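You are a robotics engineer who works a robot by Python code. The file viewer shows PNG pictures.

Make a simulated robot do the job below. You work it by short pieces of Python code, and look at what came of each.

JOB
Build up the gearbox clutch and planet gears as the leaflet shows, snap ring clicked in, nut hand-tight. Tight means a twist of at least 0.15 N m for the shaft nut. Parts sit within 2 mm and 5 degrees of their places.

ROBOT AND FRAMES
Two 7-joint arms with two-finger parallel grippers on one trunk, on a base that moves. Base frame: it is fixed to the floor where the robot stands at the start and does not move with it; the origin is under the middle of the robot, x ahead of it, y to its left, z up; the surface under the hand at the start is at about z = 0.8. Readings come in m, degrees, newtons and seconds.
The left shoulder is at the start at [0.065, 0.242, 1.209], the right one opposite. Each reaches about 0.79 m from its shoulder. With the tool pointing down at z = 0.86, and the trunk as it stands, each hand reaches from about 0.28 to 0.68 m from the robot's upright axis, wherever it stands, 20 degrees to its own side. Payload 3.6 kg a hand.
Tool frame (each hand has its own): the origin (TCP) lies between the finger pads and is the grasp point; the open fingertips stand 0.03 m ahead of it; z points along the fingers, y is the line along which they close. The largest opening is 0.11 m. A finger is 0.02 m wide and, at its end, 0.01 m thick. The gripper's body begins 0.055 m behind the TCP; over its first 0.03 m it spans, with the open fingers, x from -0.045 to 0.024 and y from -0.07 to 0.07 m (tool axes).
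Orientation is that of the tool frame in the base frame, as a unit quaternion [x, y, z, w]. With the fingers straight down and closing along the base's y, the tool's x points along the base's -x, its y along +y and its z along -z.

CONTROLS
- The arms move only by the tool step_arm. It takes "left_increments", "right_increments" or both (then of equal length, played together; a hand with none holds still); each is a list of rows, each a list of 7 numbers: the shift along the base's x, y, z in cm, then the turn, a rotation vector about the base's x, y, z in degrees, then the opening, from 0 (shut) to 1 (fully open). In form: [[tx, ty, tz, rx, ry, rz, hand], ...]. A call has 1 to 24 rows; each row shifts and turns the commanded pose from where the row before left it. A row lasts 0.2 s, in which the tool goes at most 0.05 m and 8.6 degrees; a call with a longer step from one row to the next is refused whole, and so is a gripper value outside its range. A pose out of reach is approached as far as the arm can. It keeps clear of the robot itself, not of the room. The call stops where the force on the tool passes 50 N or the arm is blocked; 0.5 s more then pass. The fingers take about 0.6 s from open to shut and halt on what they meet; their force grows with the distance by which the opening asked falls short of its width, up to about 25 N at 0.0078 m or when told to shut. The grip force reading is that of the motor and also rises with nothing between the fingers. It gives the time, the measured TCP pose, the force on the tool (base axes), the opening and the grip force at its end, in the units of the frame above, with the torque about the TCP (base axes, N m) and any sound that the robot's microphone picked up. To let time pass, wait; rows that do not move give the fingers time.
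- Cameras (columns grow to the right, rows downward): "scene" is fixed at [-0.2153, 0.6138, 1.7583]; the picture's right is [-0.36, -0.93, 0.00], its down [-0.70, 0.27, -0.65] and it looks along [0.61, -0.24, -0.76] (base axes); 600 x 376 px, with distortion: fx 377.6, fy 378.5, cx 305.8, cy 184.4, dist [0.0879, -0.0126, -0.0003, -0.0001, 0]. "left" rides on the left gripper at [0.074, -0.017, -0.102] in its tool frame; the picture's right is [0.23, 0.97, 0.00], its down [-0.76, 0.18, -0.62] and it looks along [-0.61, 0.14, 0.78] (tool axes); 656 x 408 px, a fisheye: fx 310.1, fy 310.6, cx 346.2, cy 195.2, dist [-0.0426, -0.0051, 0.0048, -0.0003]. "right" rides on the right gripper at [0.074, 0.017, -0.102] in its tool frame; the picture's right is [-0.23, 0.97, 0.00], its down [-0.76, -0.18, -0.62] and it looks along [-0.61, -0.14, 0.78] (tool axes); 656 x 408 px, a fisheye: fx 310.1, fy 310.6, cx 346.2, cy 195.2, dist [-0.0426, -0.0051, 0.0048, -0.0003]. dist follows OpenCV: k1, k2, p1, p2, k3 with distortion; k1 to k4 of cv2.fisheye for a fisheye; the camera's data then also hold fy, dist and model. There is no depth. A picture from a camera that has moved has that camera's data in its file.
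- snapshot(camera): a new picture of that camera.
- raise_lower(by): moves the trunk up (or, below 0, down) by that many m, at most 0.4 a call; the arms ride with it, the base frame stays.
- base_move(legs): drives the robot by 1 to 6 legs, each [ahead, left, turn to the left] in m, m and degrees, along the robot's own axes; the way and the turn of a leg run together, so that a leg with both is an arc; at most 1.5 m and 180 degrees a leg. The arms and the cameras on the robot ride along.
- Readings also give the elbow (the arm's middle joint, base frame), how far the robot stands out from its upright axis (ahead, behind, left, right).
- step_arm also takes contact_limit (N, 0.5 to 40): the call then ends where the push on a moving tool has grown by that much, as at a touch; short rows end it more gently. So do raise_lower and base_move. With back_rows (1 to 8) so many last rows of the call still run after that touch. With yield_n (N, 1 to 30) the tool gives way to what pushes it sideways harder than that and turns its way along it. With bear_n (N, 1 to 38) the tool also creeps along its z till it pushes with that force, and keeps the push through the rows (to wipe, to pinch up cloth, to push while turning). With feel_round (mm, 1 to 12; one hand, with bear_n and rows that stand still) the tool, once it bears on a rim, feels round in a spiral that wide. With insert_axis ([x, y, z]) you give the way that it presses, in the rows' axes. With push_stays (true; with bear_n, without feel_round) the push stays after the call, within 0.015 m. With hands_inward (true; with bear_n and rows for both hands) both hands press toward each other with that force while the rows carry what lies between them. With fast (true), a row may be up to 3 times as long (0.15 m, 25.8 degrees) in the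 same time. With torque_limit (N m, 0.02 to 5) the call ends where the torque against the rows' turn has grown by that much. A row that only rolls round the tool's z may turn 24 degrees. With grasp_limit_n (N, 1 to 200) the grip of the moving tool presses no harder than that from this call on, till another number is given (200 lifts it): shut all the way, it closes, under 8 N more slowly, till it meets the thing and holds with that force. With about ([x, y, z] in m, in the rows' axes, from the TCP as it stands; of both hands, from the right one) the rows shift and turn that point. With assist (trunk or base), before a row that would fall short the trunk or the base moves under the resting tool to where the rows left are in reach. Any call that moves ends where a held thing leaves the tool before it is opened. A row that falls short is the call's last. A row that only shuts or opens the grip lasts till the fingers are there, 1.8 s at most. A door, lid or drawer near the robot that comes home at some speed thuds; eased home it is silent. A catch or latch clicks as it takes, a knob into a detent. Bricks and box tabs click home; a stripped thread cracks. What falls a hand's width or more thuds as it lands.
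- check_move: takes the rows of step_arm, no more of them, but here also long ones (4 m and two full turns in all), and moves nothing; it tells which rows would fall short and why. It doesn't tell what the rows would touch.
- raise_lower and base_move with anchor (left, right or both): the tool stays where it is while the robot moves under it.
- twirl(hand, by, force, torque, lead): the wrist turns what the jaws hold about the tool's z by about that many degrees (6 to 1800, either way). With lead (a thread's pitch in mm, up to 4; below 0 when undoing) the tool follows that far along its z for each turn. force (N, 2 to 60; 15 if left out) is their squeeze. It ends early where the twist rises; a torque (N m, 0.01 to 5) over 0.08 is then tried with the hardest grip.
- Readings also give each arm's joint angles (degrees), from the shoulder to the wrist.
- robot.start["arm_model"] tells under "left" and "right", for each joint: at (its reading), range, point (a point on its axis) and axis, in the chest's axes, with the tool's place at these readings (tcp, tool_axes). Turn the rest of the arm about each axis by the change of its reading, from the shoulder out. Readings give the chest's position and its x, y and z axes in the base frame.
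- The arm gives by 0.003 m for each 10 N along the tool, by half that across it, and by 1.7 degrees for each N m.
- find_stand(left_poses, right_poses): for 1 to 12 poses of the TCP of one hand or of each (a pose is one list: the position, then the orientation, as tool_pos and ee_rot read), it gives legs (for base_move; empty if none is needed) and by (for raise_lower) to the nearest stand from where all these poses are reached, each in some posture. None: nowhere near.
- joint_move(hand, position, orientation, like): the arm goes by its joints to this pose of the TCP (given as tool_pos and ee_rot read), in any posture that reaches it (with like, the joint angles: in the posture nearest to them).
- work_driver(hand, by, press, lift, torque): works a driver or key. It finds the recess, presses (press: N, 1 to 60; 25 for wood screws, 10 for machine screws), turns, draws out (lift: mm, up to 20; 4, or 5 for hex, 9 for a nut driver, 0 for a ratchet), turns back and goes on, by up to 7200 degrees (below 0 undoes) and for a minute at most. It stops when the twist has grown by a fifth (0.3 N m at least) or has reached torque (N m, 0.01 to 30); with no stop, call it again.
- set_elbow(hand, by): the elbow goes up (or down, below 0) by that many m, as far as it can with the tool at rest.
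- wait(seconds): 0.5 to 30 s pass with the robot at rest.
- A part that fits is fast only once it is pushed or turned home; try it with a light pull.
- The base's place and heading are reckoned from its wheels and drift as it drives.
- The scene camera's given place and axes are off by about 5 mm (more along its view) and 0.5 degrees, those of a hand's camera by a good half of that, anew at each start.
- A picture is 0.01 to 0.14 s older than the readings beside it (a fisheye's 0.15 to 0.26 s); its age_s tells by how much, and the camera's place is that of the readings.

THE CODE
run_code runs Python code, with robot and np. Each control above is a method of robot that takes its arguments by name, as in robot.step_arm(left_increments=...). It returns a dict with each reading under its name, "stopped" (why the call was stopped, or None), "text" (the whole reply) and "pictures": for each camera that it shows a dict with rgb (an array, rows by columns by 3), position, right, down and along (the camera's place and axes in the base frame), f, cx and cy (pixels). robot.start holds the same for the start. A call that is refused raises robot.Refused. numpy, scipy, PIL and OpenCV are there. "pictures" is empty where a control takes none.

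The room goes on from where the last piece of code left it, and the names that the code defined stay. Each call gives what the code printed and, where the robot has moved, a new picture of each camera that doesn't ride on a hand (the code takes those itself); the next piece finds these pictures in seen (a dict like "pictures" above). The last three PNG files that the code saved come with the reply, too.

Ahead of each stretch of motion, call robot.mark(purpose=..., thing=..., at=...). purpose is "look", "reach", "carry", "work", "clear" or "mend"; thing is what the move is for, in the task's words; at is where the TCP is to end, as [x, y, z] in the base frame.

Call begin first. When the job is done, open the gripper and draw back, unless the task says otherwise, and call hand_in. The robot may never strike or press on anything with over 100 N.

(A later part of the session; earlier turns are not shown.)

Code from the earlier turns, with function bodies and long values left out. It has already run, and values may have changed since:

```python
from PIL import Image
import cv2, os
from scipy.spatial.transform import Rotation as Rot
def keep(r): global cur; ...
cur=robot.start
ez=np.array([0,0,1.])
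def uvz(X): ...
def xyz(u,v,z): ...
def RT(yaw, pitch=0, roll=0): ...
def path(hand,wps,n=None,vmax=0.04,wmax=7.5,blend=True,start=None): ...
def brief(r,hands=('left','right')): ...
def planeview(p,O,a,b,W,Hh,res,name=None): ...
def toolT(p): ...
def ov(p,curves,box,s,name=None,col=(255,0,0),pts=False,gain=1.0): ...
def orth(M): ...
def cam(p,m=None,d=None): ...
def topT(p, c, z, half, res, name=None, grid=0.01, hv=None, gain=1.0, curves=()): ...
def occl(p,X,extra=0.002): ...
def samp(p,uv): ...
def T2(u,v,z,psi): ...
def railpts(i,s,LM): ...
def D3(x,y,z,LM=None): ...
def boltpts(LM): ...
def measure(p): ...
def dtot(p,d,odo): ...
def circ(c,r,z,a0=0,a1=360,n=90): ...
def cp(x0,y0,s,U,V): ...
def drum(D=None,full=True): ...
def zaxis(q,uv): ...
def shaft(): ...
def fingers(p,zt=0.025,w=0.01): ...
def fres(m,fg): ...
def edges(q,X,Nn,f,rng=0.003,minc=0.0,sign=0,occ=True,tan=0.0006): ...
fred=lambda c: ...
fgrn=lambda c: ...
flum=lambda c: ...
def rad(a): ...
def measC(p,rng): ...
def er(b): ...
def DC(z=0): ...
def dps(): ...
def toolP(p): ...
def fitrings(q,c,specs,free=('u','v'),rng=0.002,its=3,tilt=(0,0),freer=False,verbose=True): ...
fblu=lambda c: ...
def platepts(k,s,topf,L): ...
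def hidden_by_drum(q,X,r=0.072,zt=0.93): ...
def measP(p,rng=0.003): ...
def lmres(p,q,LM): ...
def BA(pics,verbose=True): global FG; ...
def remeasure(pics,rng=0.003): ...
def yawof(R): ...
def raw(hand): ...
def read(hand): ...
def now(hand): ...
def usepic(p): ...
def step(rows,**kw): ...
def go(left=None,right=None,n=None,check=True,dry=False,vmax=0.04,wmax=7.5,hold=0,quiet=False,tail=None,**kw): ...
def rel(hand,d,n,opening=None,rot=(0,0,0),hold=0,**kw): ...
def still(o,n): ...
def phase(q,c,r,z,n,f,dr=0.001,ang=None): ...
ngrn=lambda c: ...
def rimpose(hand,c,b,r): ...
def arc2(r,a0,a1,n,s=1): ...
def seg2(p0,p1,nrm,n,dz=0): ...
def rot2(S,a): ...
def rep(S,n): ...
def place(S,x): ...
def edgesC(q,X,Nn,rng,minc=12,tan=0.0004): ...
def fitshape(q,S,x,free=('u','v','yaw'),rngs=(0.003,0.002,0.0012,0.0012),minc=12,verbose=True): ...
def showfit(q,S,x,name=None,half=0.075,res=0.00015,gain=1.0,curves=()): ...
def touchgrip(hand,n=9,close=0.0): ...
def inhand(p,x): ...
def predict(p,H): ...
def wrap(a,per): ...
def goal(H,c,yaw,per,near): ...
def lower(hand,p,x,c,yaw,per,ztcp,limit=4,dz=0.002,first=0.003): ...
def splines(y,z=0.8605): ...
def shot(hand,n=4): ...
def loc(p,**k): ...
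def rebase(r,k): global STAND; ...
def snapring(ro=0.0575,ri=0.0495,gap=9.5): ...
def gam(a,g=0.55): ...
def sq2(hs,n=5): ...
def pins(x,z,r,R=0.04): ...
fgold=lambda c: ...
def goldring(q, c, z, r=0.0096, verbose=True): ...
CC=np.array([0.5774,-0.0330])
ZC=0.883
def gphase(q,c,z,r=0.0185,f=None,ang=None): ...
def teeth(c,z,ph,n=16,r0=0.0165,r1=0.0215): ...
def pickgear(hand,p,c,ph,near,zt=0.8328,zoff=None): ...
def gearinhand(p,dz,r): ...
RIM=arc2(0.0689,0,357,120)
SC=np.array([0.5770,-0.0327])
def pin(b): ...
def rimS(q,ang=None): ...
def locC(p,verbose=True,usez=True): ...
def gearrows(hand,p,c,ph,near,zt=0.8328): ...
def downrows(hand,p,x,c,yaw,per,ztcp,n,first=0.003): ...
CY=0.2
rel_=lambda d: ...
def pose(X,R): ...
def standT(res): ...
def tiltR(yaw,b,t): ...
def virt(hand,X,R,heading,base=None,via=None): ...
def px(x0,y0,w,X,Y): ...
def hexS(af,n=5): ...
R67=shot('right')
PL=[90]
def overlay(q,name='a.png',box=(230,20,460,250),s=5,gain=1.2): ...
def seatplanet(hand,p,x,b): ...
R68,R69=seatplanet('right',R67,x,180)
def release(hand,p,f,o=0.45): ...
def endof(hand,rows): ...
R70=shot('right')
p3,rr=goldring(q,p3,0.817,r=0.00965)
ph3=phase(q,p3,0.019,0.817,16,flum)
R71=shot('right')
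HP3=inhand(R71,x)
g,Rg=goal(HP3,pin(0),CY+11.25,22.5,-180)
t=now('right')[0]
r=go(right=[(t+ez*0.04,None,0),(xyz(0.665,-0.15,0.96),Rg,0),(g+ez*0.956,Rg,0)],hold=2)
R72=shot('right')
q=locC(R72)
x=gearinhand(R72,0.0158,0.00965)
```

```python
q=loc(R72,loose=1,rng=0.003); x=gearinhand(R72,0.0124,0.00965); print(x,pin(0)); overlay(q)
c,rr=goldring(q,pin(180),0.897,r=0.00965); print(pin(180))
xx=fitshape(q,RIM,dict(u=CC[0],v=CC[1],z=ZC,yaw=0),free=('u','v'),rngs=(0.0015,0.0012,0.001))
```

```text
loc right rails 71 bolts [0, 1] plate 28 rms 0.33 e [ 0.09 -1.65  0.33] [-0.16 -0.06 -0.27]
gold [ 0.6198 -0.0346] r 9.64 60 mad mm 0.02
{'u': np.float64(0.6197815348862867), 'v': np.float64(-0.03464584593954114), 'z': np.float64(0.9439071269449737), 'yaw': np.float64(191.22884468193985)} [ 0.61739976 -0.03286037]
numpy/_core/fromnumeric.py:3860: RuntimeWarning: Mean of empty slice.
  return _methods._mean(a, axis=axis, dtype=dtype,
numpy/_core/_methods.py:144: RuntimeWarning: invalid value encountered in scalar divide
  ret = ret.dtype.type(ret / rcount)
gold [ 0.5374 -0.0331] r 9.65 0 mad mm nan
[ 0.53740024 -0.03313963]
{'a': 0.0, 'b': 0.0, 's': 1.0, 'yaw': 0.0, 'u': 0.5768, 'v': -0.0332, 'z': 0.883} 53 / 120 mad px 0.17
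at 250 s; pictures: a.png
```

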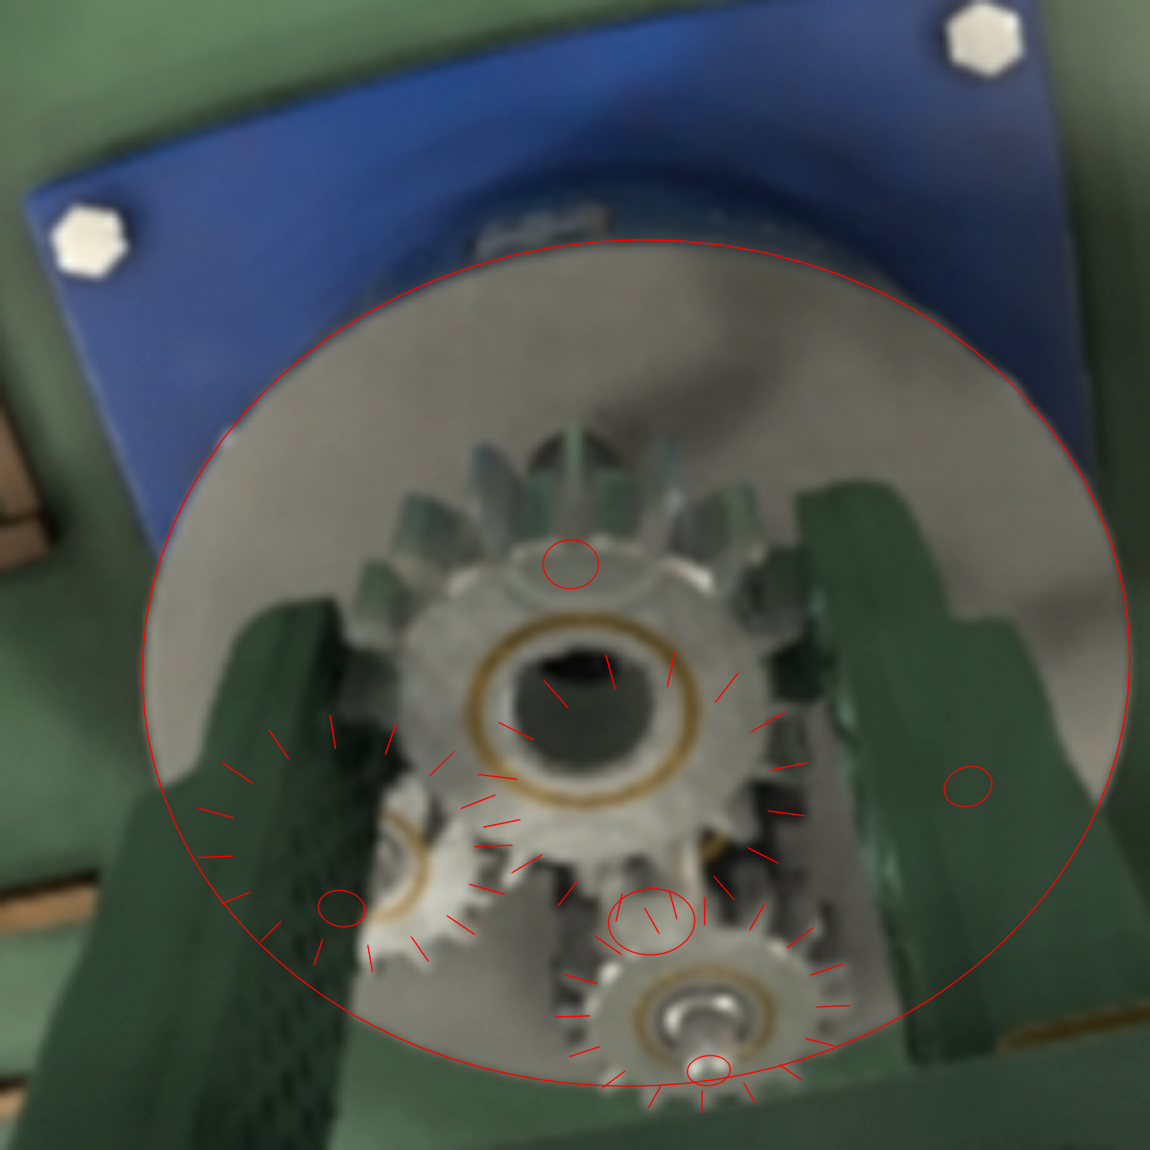

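```python
def locT(p,w=0.7):
    q=loc(p,loose=1,rng=0.003); x=fitshape(q,RIM,dict(u=CC[0],v=CC[1],z=ZC,yaw=0),free=('u','v'),rngs=(0.0015,0.0012,0.001))
    p['d'][:3]-=w*xyz(x['u']-CC[0],x['v']-CC[1],0); return cam(p)
def seatplanet(hand,p,x,b,dz):
    r=step({hand:downrows(hand,p,x,pin(b),CY+11.25,22.5,0.9145+dz,4)+still(0,2)}); brief(r,[hand])
    p=shot(hand); q=locT(p); x=gearinhand(p,dz,0.00965); print(x,pin(b)); overlay(q,'a.png',(270,60,420,240),6)
    e=np.hypot(x['u']-pin(b)[0],x['v']-pin(b)[1]); assert e<0.0025
    r=step({hand:downrows(hand,p,x,pin(b),CY+11.25,22.5,0.893+dz,12,first=0.0005)},contact_limit=5); brief(r,[hand])
    r=keep(robot.wait(seconds=0.5)); print(r[hand+'_contact_force'])
    p2=shot(hand); q=locT(p2); x=gearinhand(p2,dz,0.00965); print(x,pin(b)); overlay(q,'b.png')
    return p,p2
q=locT(R72); x=gearinhand(R72,0.0124,0.00965)
R73,R74=seatplanet('right',R72,x,0,0.0124)
```

```text
loc right rails 71 bolts [0, 1] plate 28 rms 0.33 e [ 0.09 -1.65  0.33] [-0.16 -0.06 -0.27]
{'a': 0.0, 'b': 0.0, 's': 1.0, 'yaw': 0.0, 'u': 0.5768, 'v': -0.0332, 'z': 0.883} 53 / 120 mad px 0.17
gold [ 0.6202 -0.0345] r 9.64 60 mad mm 0.02
corr [-2.77  1.64] [0.13 0.07 0.22]
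t=251.6 stopped=None
 right: uvz=[ 0.6179 -0.0312  0.9271] yaw=-179.5 zax=[-0.004 -0.001 -1.   ] F=[0.4, -0.1, -1.6] T=[0.0, 0.01, -0.02] gap=0.0429 gf=25.2 q=[119.6, -8.2, -78.3, 87.9, -124.9, 125.5, 38.2] elb=[ 0.553 -0.309  1.059]
right joints allow a turn about the tool's z of: [150.0, -210.0]
loc right rails 57 bolts [0, 1] plate 26 rms 0.38 e [-1.11 -0.77 -0.74] [ 0.    0.02 -0.17]
{'a': 0.0, 'b': 0.0, 's': 1.0, 'yaw': 0.0, 'u': 0.5769, 'v': -0.0331, 'z': 0.883} 49 / 120 mad px 0.25
gold [ 0.6165 -0.0331] r 9.65 60 mad mm 0.02
{'u': np.float64(0.6165174217514025), 'v': np.float64(-0.03312336093872147), 'z': np.float64(0.9137950509432108), 'yaw': np.float64(-168.66901546574772)} [ 0.61739976 -0.03286037]
corr [0.87 0.26] [ 0.04 -0.06  0.12]
t=254.6 stopped=stopped in row 12 (right hand): the force on the tool changed by as much as was asked; the commanded pose now lies on the row's line, as far along as the tool got
 right: uvz=[ 0.6183 -0.0305  0.912 ] yaw=-179.5 zax=[-0.004  0.001 -1.   ] F=[-2.2, -1.2, -0.7] T=[-0.03, 0.02, 0.02] gap=0.0429 gf=24.4 q=[117.7, -8.1, -79.4, 88.6, -125.7, 124.0, 39.2] elb=[ 0.556 -0.309  1.05 ]
right joints allow a turn about the tool's z of: [150.0, -220.0]
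stopped in row 12 (right hand): the force on the tool changed by as much as was asked; the commanded pose now lies on the row's line, as far along as the tool got
[-1.4, -2.4, -0.6]
loc right rails 45 bolts [1] plate 25 rms 0.4 e [-0.14 -2.24 -1.14] [-0.13 -0.25 -0.32]
{'a': 0.0, 'b': 0.0, 's': 1.0, 'yaw': 0.0, 'u': 0.5773, 'v': -0.0329, 'z': 0.883} 41 / 120 mad px 0.22
gold [ 0.6173 -0.0324] r 9.64 60 mad mm 0.03
{'u': np.float64(0.6172750805597588), 'v': np.float64(-0.032421241241020055), 'z': np.float64(0.8984644942429695), 'yaw': np.float64(-168.6040878410647)} [ 0.61739976 -0.03286037]
at 255 s; pictures: scene, a.png, b.png
```

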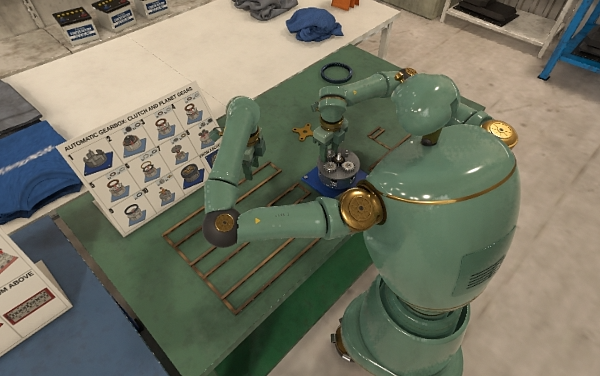

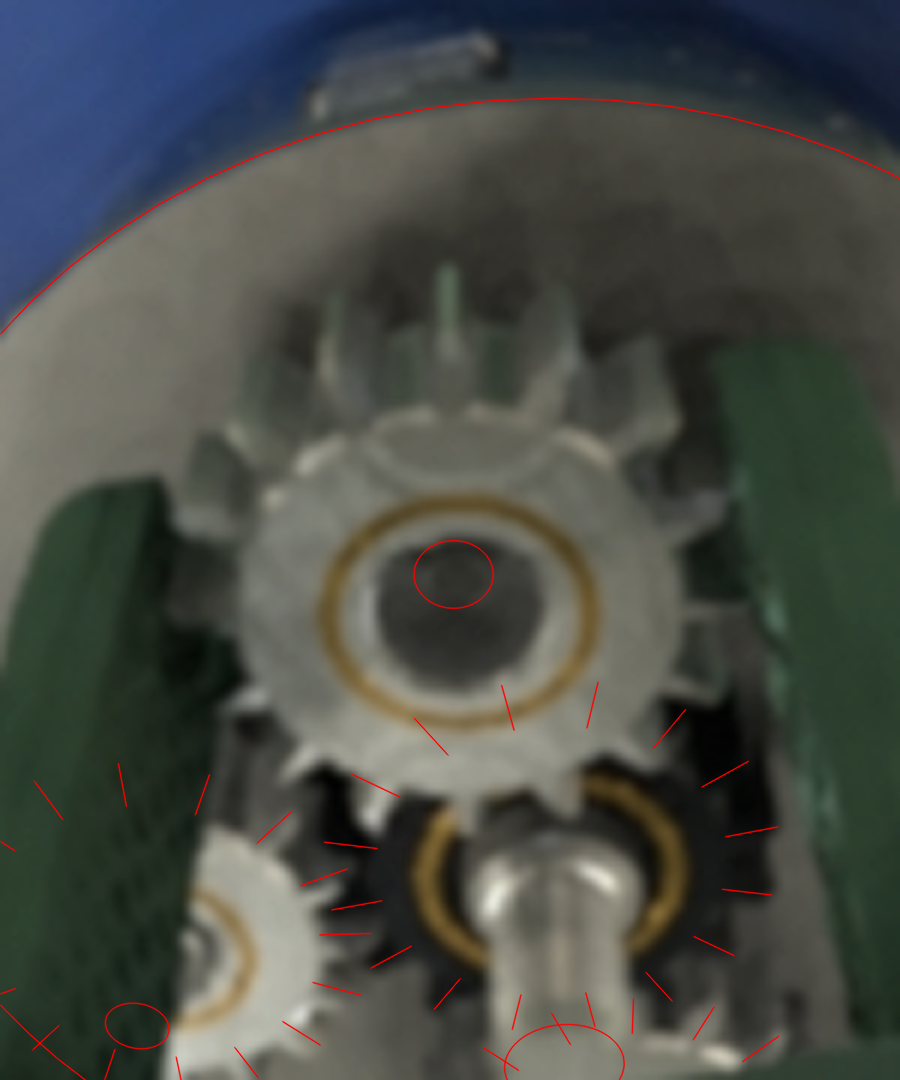

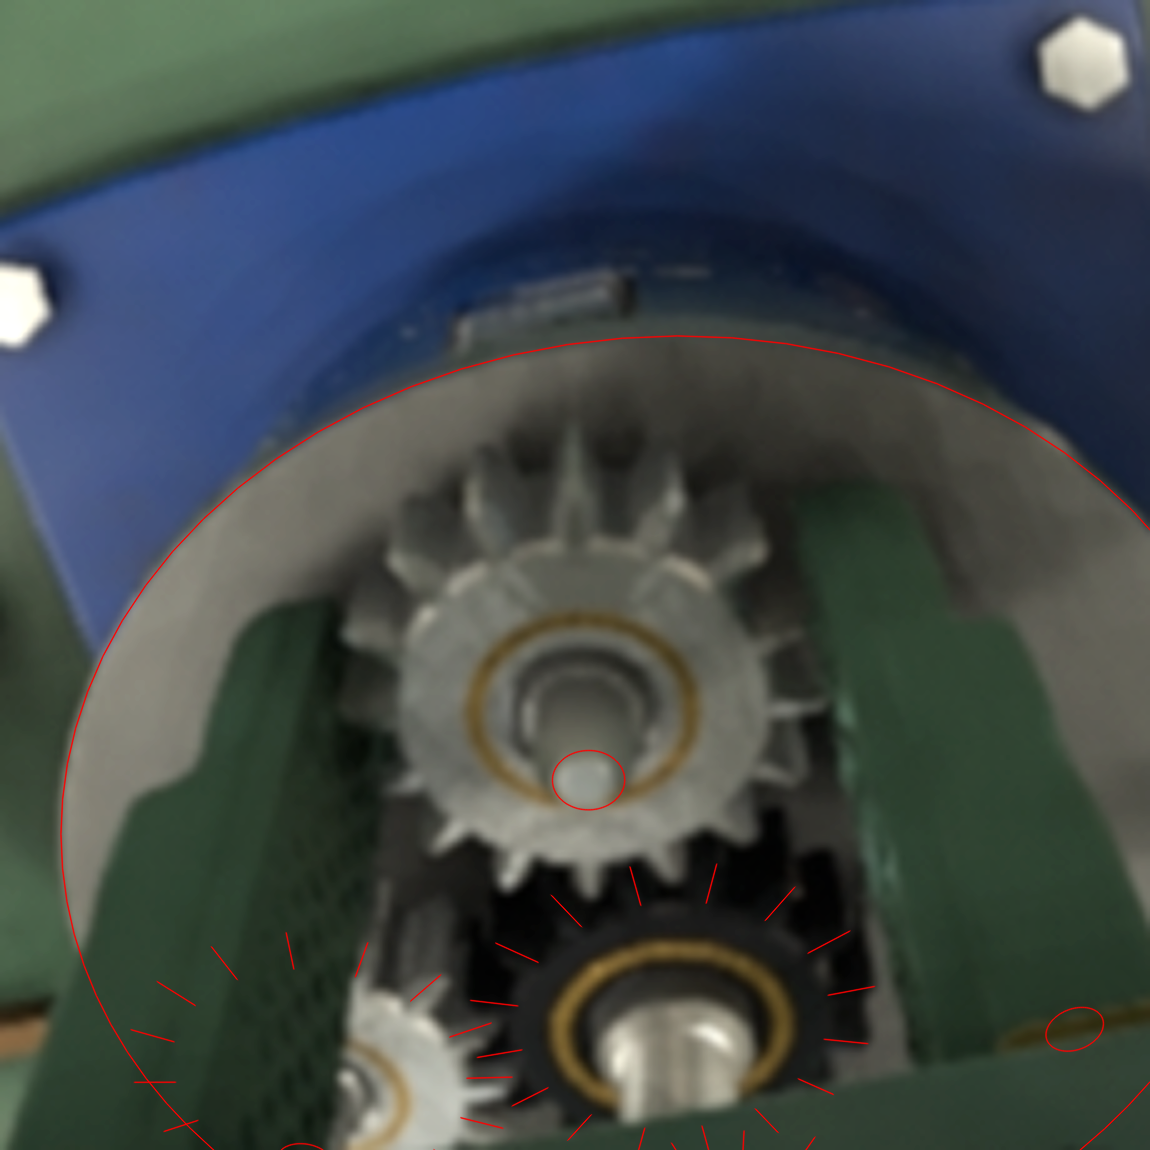

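```python
t=now('right')[0]
robot.mark(purpose='clear',thing='planet gear 3',at=list(map(float,t*[1,1,0]+ez*0.964)))
rows=release('right',R74,0); rows[0][2]=-0.08; rows[-1][2]=2.0
r=step({'right':rows}); PL.append(0)
p4=np.array([0.499,-0.639])
robot.mark(purpose='reach',thing='planet gear 4',at=list(map(float,xyz(*p4,0.8328))))
r=go(right=[(xyz(0.60,-0.17,0.964),RT(-172),0.5),(xyz(0.507,-0.61,0.912),RT(-142),0.58),(xyz(*p4,0.885),RT(-140),0.58)],hold=2)
R75=shot('right'); q=loc(R75,loose=1,rng=0.003)
Image.fromarray(cv2.resize(R75['rgb'],None,fx=2,fy=2,interpolation=cv2.INTER_CUBIC)).save('r.png')
topT(q,p4,0.817,0.04,0.0001,'a.png');
```

```text
t=260.7 stopped=None
 right: uvz=[ 0.5002 -0.6384  0.8865] yaw=-139.5 zax=[-0.002  0.002 -1.   ] F=[-0.5, -1.5, 1.0] T=[-0.02, 0.01, -0.01] gap=0.0639 gf=0.0 q=[130.3, 85.0, -98.3, 100.2, -130.8, 126.5, -84.8] elb=[ 0.219 -0.611  1.018]
right joints allow a turn about the tool's z of: [260.0, -90.0]
loc right rails 15 bolts [] plate 0 rms 0.32 e [-2.55 -0.91  0.44] [-0.    0.1   0.06]
at 261 s; pictures: scene, r.png, a.png
```

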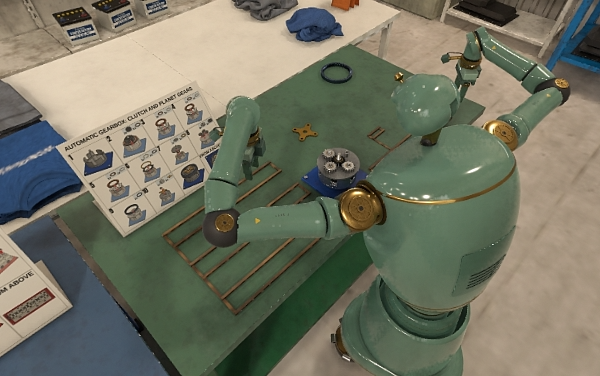

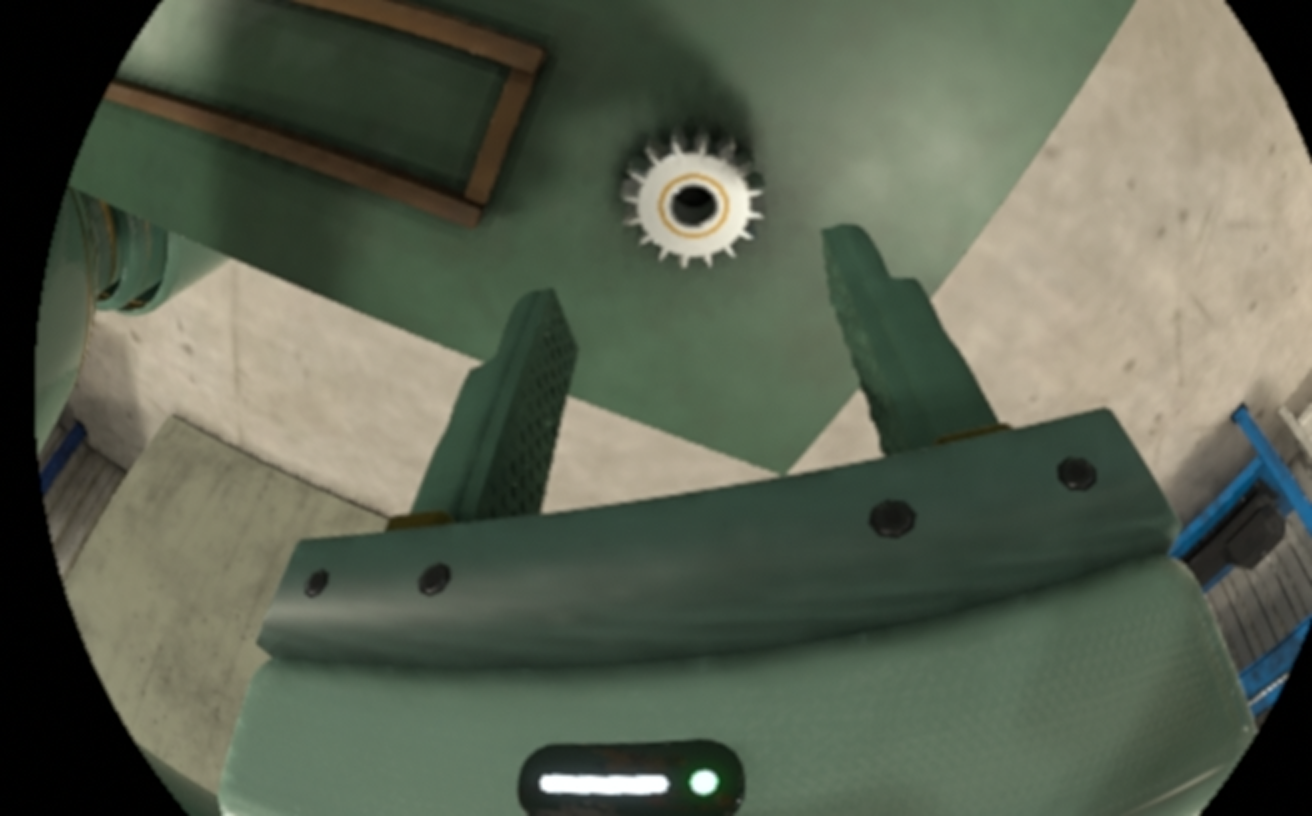

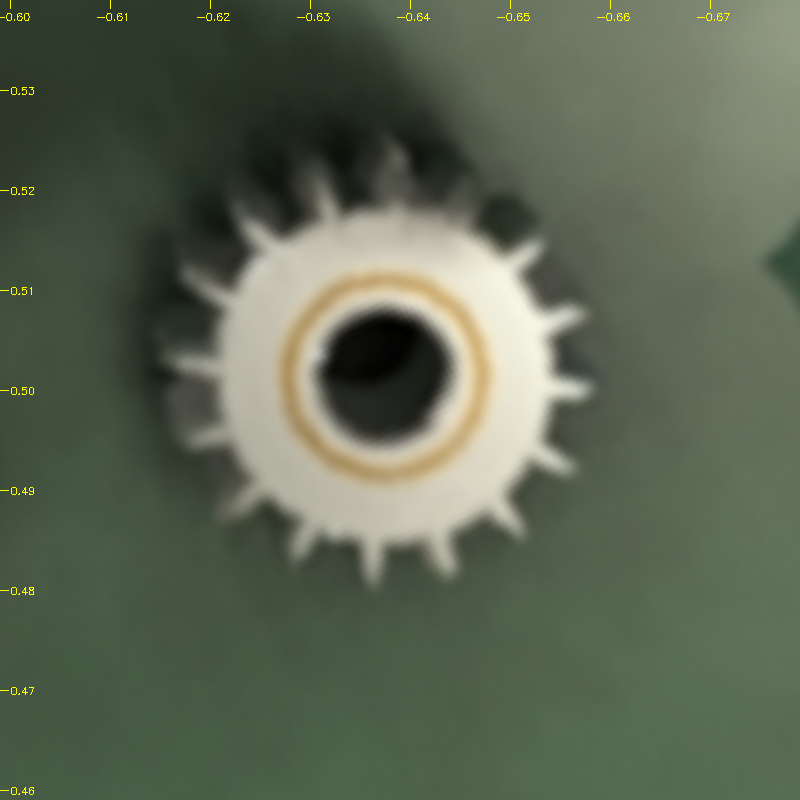

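```python
p4,rr=goldring(q,[0.5014,-0.6375],0.817,r=0.00965); ph4=phase(q,p4,0.019,0.817,16,flum); print(ph4)
usepic(R75); y=-135+wrap(ph4[0]+11.25+135,22.5); print(y,now('right')[0][2])
r=go(right=[(xyz(*p4,0.858),RT(y),0.55),(xyz(*p4,0.8332),RT(y),0.49)],vmax=0.012,tail={'right':still(0.47,1)+still(0,4)})
assert 0.040<r['right_finger_gap']<0.045
R76=shot('right'); t=uvz(toolP(R76)[0]); c,rr=goldring(cam(R76),t[:2],t[2]-0.0158,r=0.00965); dz4=0.1178*0.00963/rr-0.102; print(dz4)
x=gearinhand(R76,dz4,0.00965); HP4=inhand(R76,x); print(HP4,phase(cam(R76),[x['u'],x['v']],0.019,x['z'],16,flum),wrap(x['yaw'],22.5))
g,Rg=goal(HP4,pin(270),CY+11.25,22.5,-90); t=now('right')[0]
robot.mark(purpose='carry',thing='planet gear 4',at=list(map(float,g+ez*0.913)))
r=go(right=[(t+ez*0.04,None,0),(xyz(0.53,-0.45,0.915),RT(-128),0),(xyz(0.565,-0.19,0.96),RT(-100),0),(g+ez*0.956,Rg,0)],hold=2)
R77=shot('right'); q=locT(R77); x=gearinhand(R77,dz4,0.00965); print(x,pin(270)); overlay(q)
```

```text
gold [ 0.5013 -0.6375] r 9.67 60 mad mm 0.03
(np.float64(-3.8278650933328766), np.float64(2.3634933512188816))
-127.57786509333289 0.8857386733497369
t=263.7 stopped=None
 right: uvz=[ 0.5053 -0.6364  0.8337] yaw=-127.2 zax=[-0.002  0.001 -1.   ] F=[-0.9, -0.6, 1.6] T=[0.02, 0.01, 0.0] gap=0.0424 gf=24.8 q=[123.2, 85.5, -100.1, 101.6, -125.6, 113.2, -89.0] elb=[ 0.217 -0.613  1.013]
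right joints allow a turn about the tool's z of: [260.0, -80.0]
gold [ 0.5046 -0.6365] r 9.66 60 mad mm 0.02
0.015444667471830015
gold [ 0.5048 -0.6364] r 9.63 60 mad mm 0.02
{'c': array([-0.00031017, -0.00040474,  0.01544596]), 'dy': np.float64(11.25)} (np.float64(-3.49253734571864), np.float64(1.2929141067424152)) -3.4067944102502565
t=267.7 stopped=None
 right: uvz=[ 0.5775 -0.0738  0.9556] yaw=-90.2 zax=[ 0.006  0.002 -1.   ] F=[0.2, -0.4, -2.0] T=[0.0, -0.01, -0.02] gap=0.0424 gf=25.3 q=[129.7, 1.7, -81.5, 101.5, -108.2, 116.1, -41.5] elb=[ 0.534 -0.355  1.112]
right joints allow a turn about the tool's z of: [240.0, -130.0]
loc right rails 0 bolts [] plate 4 rms 0.53 e [ 0.11 -0.   -0.22] [-0.01 -0.03 -0.05]
{'a': 0.0, 'b': 0.0, 's': 1.0, 'yaw': 0.0, 'u': 0.5772, 'v': -0.0321, 'z': 0.883} 52 / 120 mad px 0.15
gold [ 0.5778 -0.0738] r 9.6 60 mad mm 0.03
{'u': np.float64(0.5777760582236301), 'v': np.float64(-0.07383236456332715), 'z': np.float64(0.9402569507935503), 'yaw': np.float64(-78.69009036568042)} [ 0.57753963 -0.07299976]
at 268 s; pictures: scene, a.png
```

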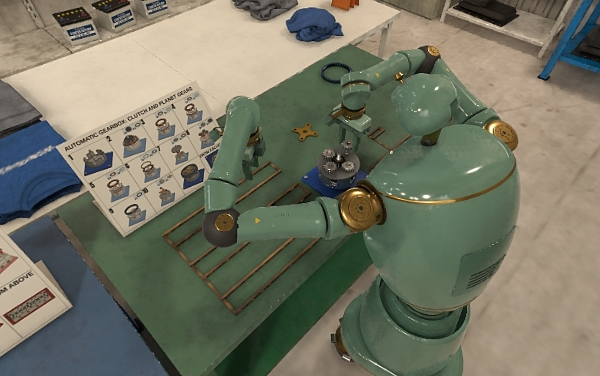

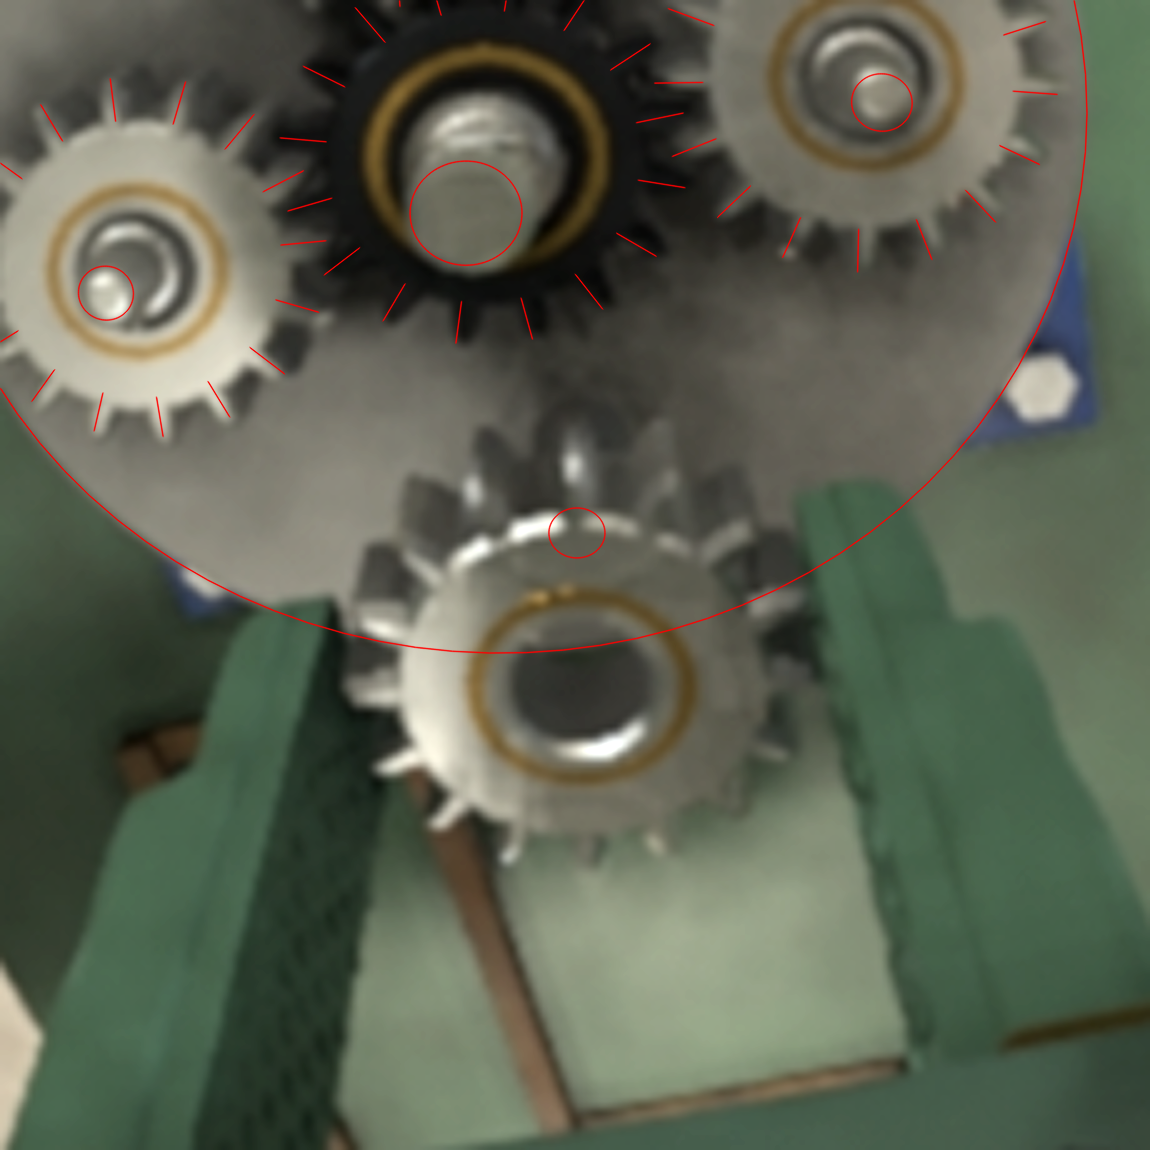

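```python
def locT(p,w=1.0):
    q=loc(p,loose=1,rng=0.003); x=fitshape(q,RIM,dict(u=CC[0],v=CC[1],z=ZC,yaw=0),free=('u','v'),rngs=(0.002,0.0012,0.001))
    p['d'][:3]-=w*xyz(x['u']-CC[0],x['v']-CC[1],0); return cam(p)
R78,R79=seatplanet('right',R77,x,270,dz4)
```

```text
corr [-0.21  0.83] [-0.05  0.09  0.14]
t=269.1 stopped=None
 right: uvz=[ 0.5768 -0.0717  0.9296] yaw=-89.7 zax=[ 0.008 -0.002 -1.   ] F=[1.4, 0.7, 0.8] T=[0.05, -0.04, 0.03] gap=0.0424 gf=25.2 q=[127.0, 1.6, -83.3, 103.6, -110.0, 113.5, -39.3] elb=[ 0.54  -0.357  1.094]
right joints allow a turn about the tool's z of: [240.0, -130.0]
loc right rails 0 bolts [] plate 1 rms 0.38 e [-0.19  0.   -0.06] [ 0.    0.03 -0.01]
{'a': 0.0, 'b': 0.0, 's': 1.0, 'yaw': 0.0, 'u': 0.5775, 'v': -0.0327, 'z': 0.883} 52 / 120 mad px 0.19
gold [ 0.577  -0.0732] r 9.61 60 mad mm 0.03
{'u': np.float64(0.5770458280286678), 'v': np.float64(-0.07315749844153763), 'z': np.float64(0.9143728138130162), 'yaw': np.float64(-78.54049264760842)} [ 0.57753963 -0.07299976]
corr [0.51 0.15] [-0.01  0.06 -0.01]
t=272.1 stopped=stopped in row 13 (right hand): the force on the tool changed by as much as was asked; the commanded pose now lies on the row's line, as far along as the tool got
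 right: uvz=[ 0.5777 -0.0714  0.9141] yaw=-89.6 zax=[-0.     0.004 -1.   ] F=[0.8, -0.5, -0.2] T=[0.0, 0.0, 0.02] gap=0.0424 gf=25.0 q=[125.1, 1.7, -84.5, 104.3, -110.7, 111.9, -38.4] elb=[ 0.539 -0.358  1.088]
right joints allow a turn about the tool's z of: [240.0, -130.0]
stopped in row 13 (right hand): the force on the tool changed by as much as was asked; the commanded pose now lies on the row's line, as far along as the tool got
[-0.2, -0.8, -0.9]
loc right rails 0 bolts [] plate 0 rms None e [0. 0. 0.] [0. 0. 0.]
{'a': 0.0, 'b': 0.0, 's': 1.0, 'yaw': 0.0, 'u': 0.577, 'v': -0.0315, 'z': 0.883} 44 / 120 mad px 0.21
gold [ 0.5777 -0.0732] r 9.58 60 mad mm 0.02
{'u': np.float64(0.5777320186044883), 'v': np.float64(-0.07319613251379013), 'z': np.float64(0.89865533252817), 'yaw': np.float64(-78.31573641560142)} [ 0.57753963 -0.07299976]
at 273 s; pictures: scene, a.png, b.png
```

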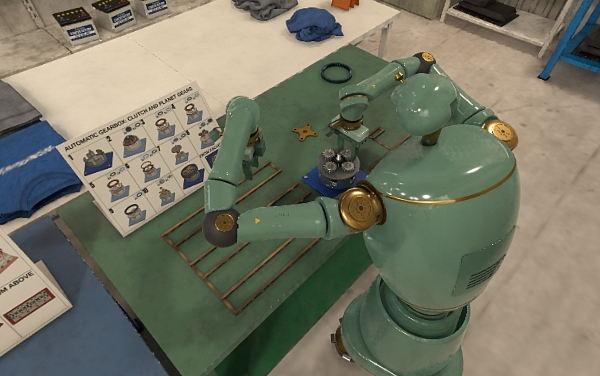

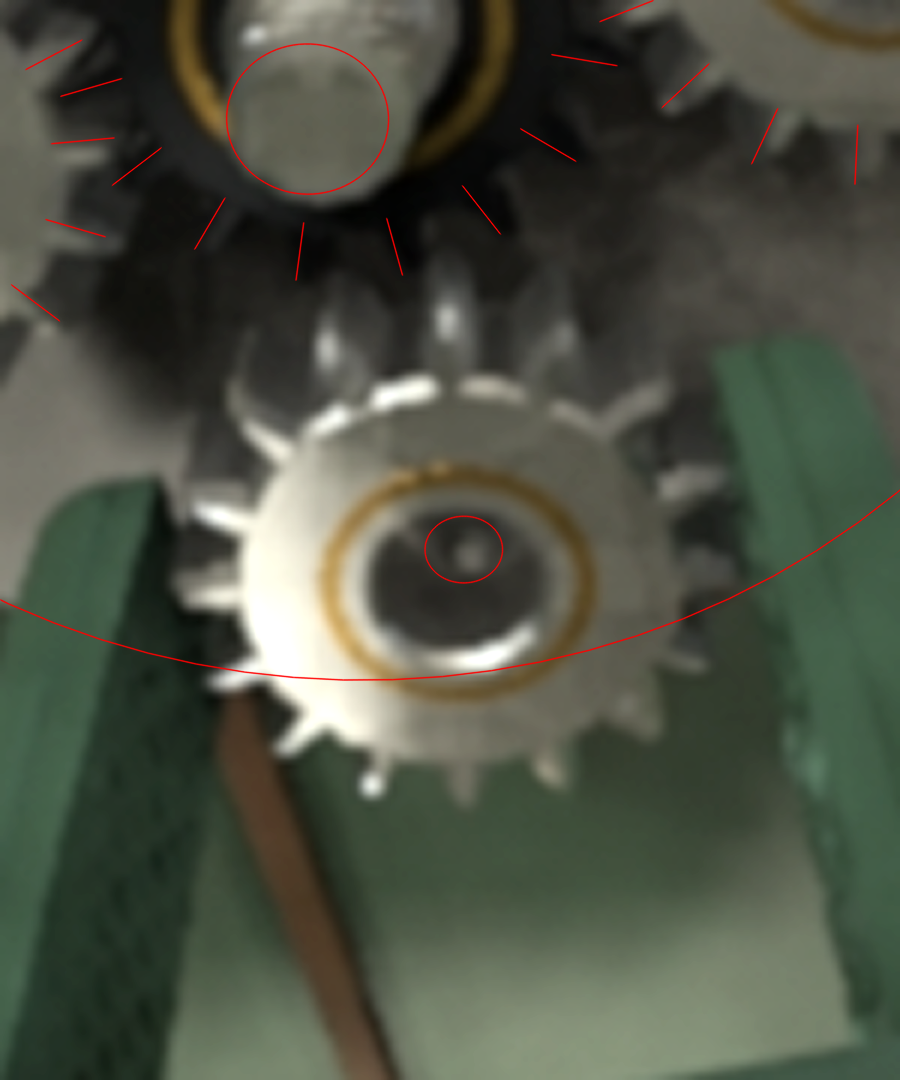

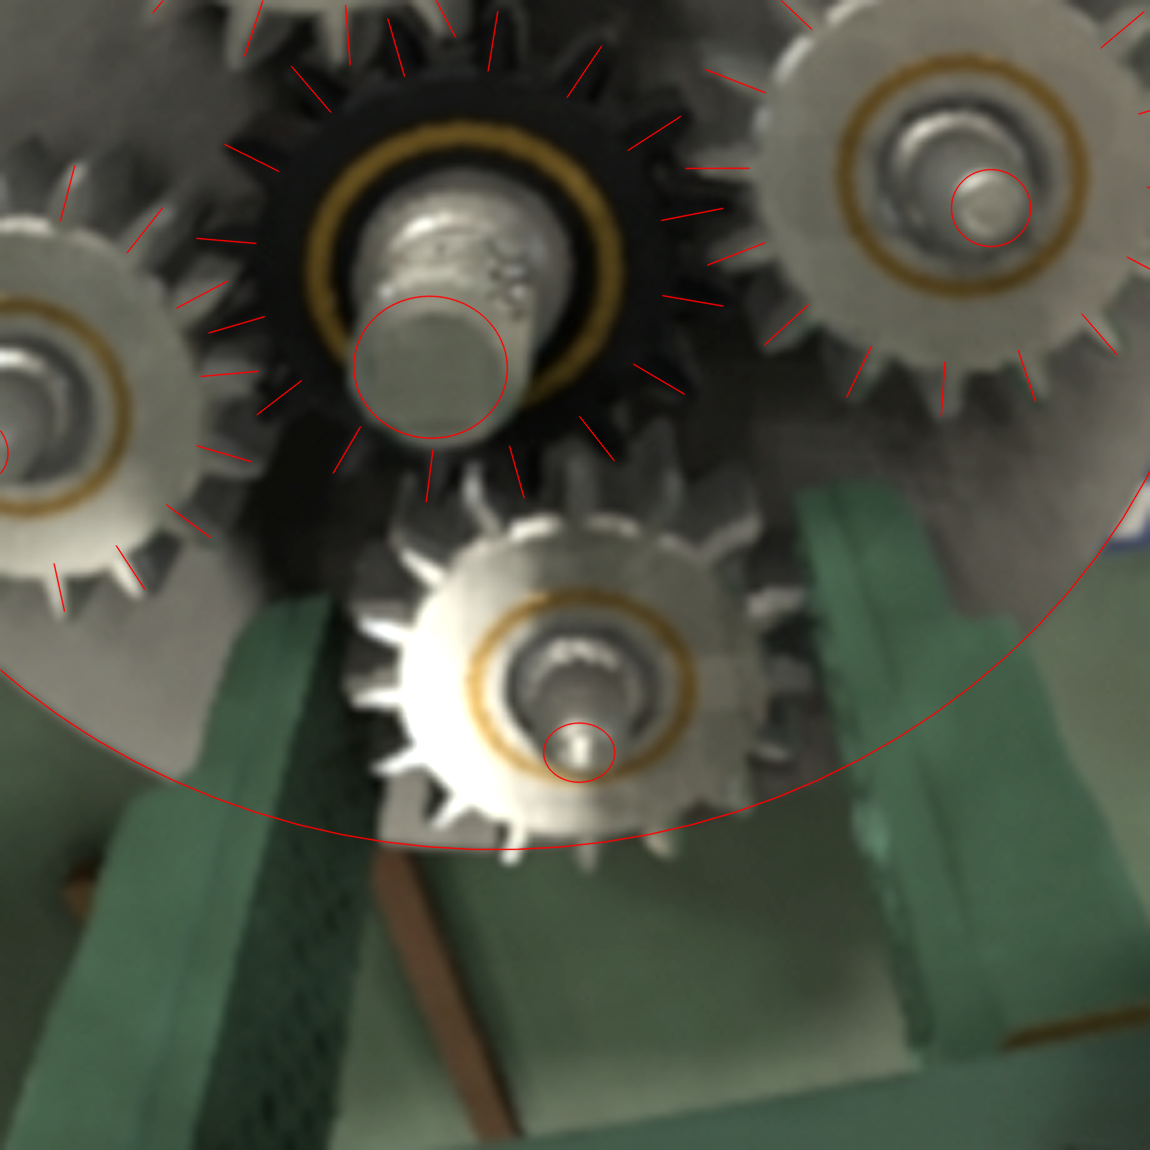

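```python
t=now('right')[0]
robot.mark(purpose='clear',thing='planet gear 4',at=list(map(float,t*[1,1,0]+ez*0.972)))
rows=release('right',R79,0); rows[-1][2]=2.6
r=step({'right':rows+still(0.45,2)}); PL.append(270); brief(r,['right'])
R80=shot('right'); q=locT(R80)
for b in (0,90,180,270):
    c,rr=goldring(q,pin(b),0.897,r=0.00965); print(b,((c-pin(b))*1e3).round(2),np.round(phase(q,c,0.019,0.897,16,flum),2))
C=teeth(SC,0.897,CY)
for b in PL: C+=teeth(pin(b),0.897,CY+11.25)
topT(q,CC,0.897,0.075,0.00014,'a.png',gain=1.3);
```

```text
t=274.6 stopped=None
 right: uvz=[ 0.5765 -0.0715  0.9703] yaw=-89.6 zax=[-0.     0.004 -1.   ] F=[1.1, 0.6, 0.6] T=[-0.02, 0.02, 0.0] gap=0.05 gf=0.0 q=[132.0, 1.6, -80.9, 99.8, -105.9, 116.6, -43.4] elb=[ 0.531 -0.356  1.125]
right joints allow a turn about the tool's z of: [240.0, -130.0]
loc right rails 1 bolts [] plate 4 rms 0.58 e [-0.77 -0.12  0.17] [-0.05  0.15 -0.07]
{'a': 0.0, 'b': 0.0, 's': 1.0, 'yaw': 0.0, 'u': 0.5776, 'v': -0.0334, 'z': 0.883} 60 / 120 mad px 0.11
gold [ 0.6182 -0.033 ] r 9.63 60 mad mm 0.04
0 [ 0.79 -0.11] [11.03  2.43]
gold [0.5773 0.007 ] r 9.65 0 mad mm nan
90 [0. 0.] [10.82  5.02]
gold [ 0.5373 -0.0339] r 9.68 60 mad mm 0.05
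180 [-0.13 -0.78] [11.22  2.23]
gold [ 0.5774 -0.0735] r 9.6 60 mad mm 0.05
270 [-0.15 -0.47] [-10.11   1.74]
at 275 s; pictures: scene, a.png
```

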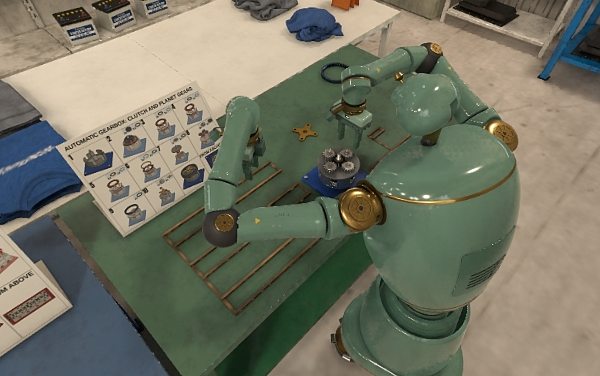

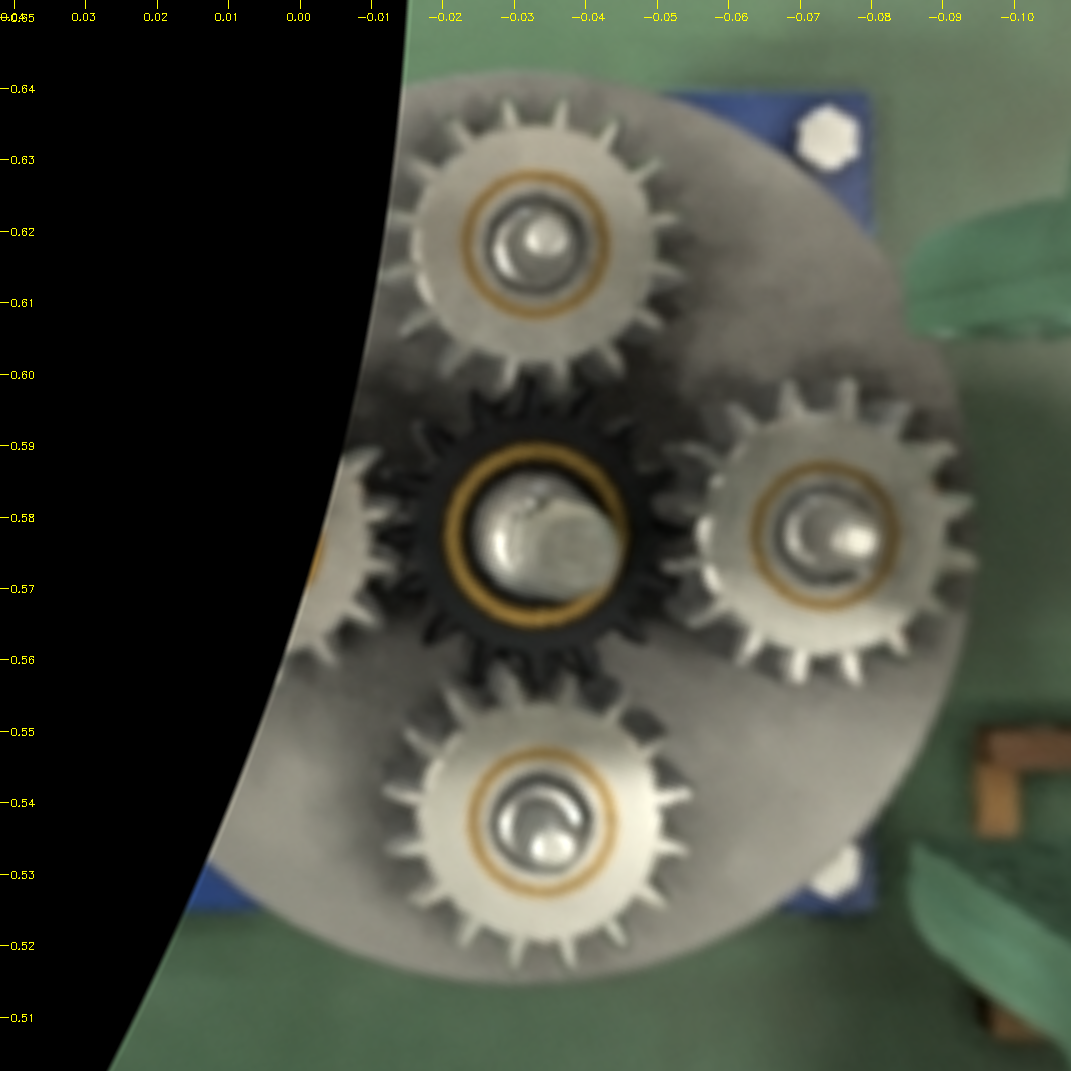

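```python
NUT=np.array([1.0605,-0.038])
def nutpose(c,yaw,tl,ztip=0.8085):
    # fingertip line (0.0275 ahead of TCP) such that the pads cover the hex; lean about the closing axis
    R=RT(yaw,pitch=-tl); zc=R.apply([0,0,1]); P=xyz(c[0],c[1],ztip+0.005); return P-zc*0.0225,R
for tl in (8,10,12,14):
    X,R=nutpose(NUT,-183,tl); print(tl,uvz(X).round(4),uvz(R.apply([0,0,1])).round(3),virt('left',X,R,-45)[:200])
for base,hdg in (((0.17,-0.20),20),((0.17,-0.22),15)):
    for yaw in (-110,-180):
        print(base,hdg,yaw,'ring',virt('right',xyz(0.912,-0.49,0.835),RT(yaw),hdg,base)[:200])
```

```text
8 [ 1.0574 -0.0378  0.8358] [ 0.139 -0.007 -0.99 ] every row is in reach
10 [ 1.0566 -0.0378  0.8357] [ 0.173 -0.009 -0.985] every row is in reach
12 [ 1.0558 -0.0378  0.8355] [ 0.208 -0.011 -0.978] every row is in reach
14 [ 1.0551 -0.0377  0.8353] [ 0.242 -0.013 -0.97 ] every row is in reach
(0.17, -0.2) 20 -110 ring every row is in reach
(0.17, -0.2) 20 -180 ring every row is in reach
(0.17, -0.22) 15 -110 ring every row is in reach
(0.17, -0.22) 15 -180 ring every row is in reach
at 275 s; pictures: scene
```

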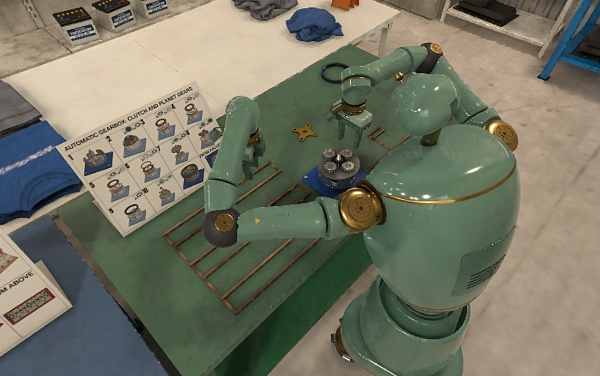

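```python
robot.mark(purpose='reach',thing='shaft nut',at=list(map(float,nutpose(NUT,-183,11)[0])))
r=keep(robot.base_move(legs=[[0,0,-30]])); rebase(r,4); r=keep(robot.wait(seconds=0.5)); brief(r); print(r['chest position'],r['trunk travel left (down, up)'])
L81=shot('left'); ql=loc(L81,loose=3,rng=0.005)
Image.fromarray(cv2.resize(L81['rgb'],None,fx=2,fy=2,interpolation=cv2.INTER_CUBIC)).save('l.png')
```

```text
t=276.5 stopped=None
 left: uvz=[ 0.7537 -0.077   0.9681] yaw=-179.8 zax=[ 0.002 -0.002 -1.   ] F=[0.2, 0.2, 0.0] T=[-0.02, 0.0, -0.01] gap=0.042 gf=0.0 q=[141.5, 76.9, -94.5, 116.5, 163.3, -141.3, -37.5] elb=[0.712 0.192 1.052]
 right: uvz=[ 0.5012 -0.2665  0.9718] yaw=-119.5 zax=[ 0.003  0.005 -1.   ] F=[0.3, 0.1, 0.2] T=[-0.03, 0.02, 0.01] gap=0.05 gf=0.1 q=[132.0, 1.6, -80.9, 99.8, -105.9, 116.6, -43.4] elb=[ 0.318 -0.49   1.125]
[0.1653, 0.0509, -19.4] [ 0.1712 -0.0246  0.    ] [0.507, 0.318, 0.606, 0.298]
t=277.0 stopped=None
 left: uvz=[ 0.7535 -0.0769  0.9681] yaw=-179.6 zax=[ 0.002 -0.002 -1.   ] F=[-0.8, 0.3, 0.5] T=[0.01, -0.01, 0.0] gap=0.042 gf=0.2 q=[141.4, 77.0, -94.5, 116.5, 163.3, -141.3, -37.5] elb=[0.712 0.192 1.052]
 right: uvz=[ 0.5013 -0.2666  0.9718] yaw=-119.5 zax=[ 0.003  0.005 -1.   ] F=[0.5, 0.4, -0.2] T=[0.01, 0.0, -0.04] gap=0.05 gf=0.0 q=[132.0, 1.6, -80.9, 99.8, -105.9, 116.7, -43.4] elb=[ 0.318 -0.49   1.123]
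[0.2826, 0.0036, 1.0103] [-0.124, 0.639]
loc left rails 7 bolts [0, 1] plate 17 rms 0.42 e [ 0.19 -1.84  1.19] [-0.41 -0.04 -0.3 ]
at 277 s; pictures: scene, l.png
```

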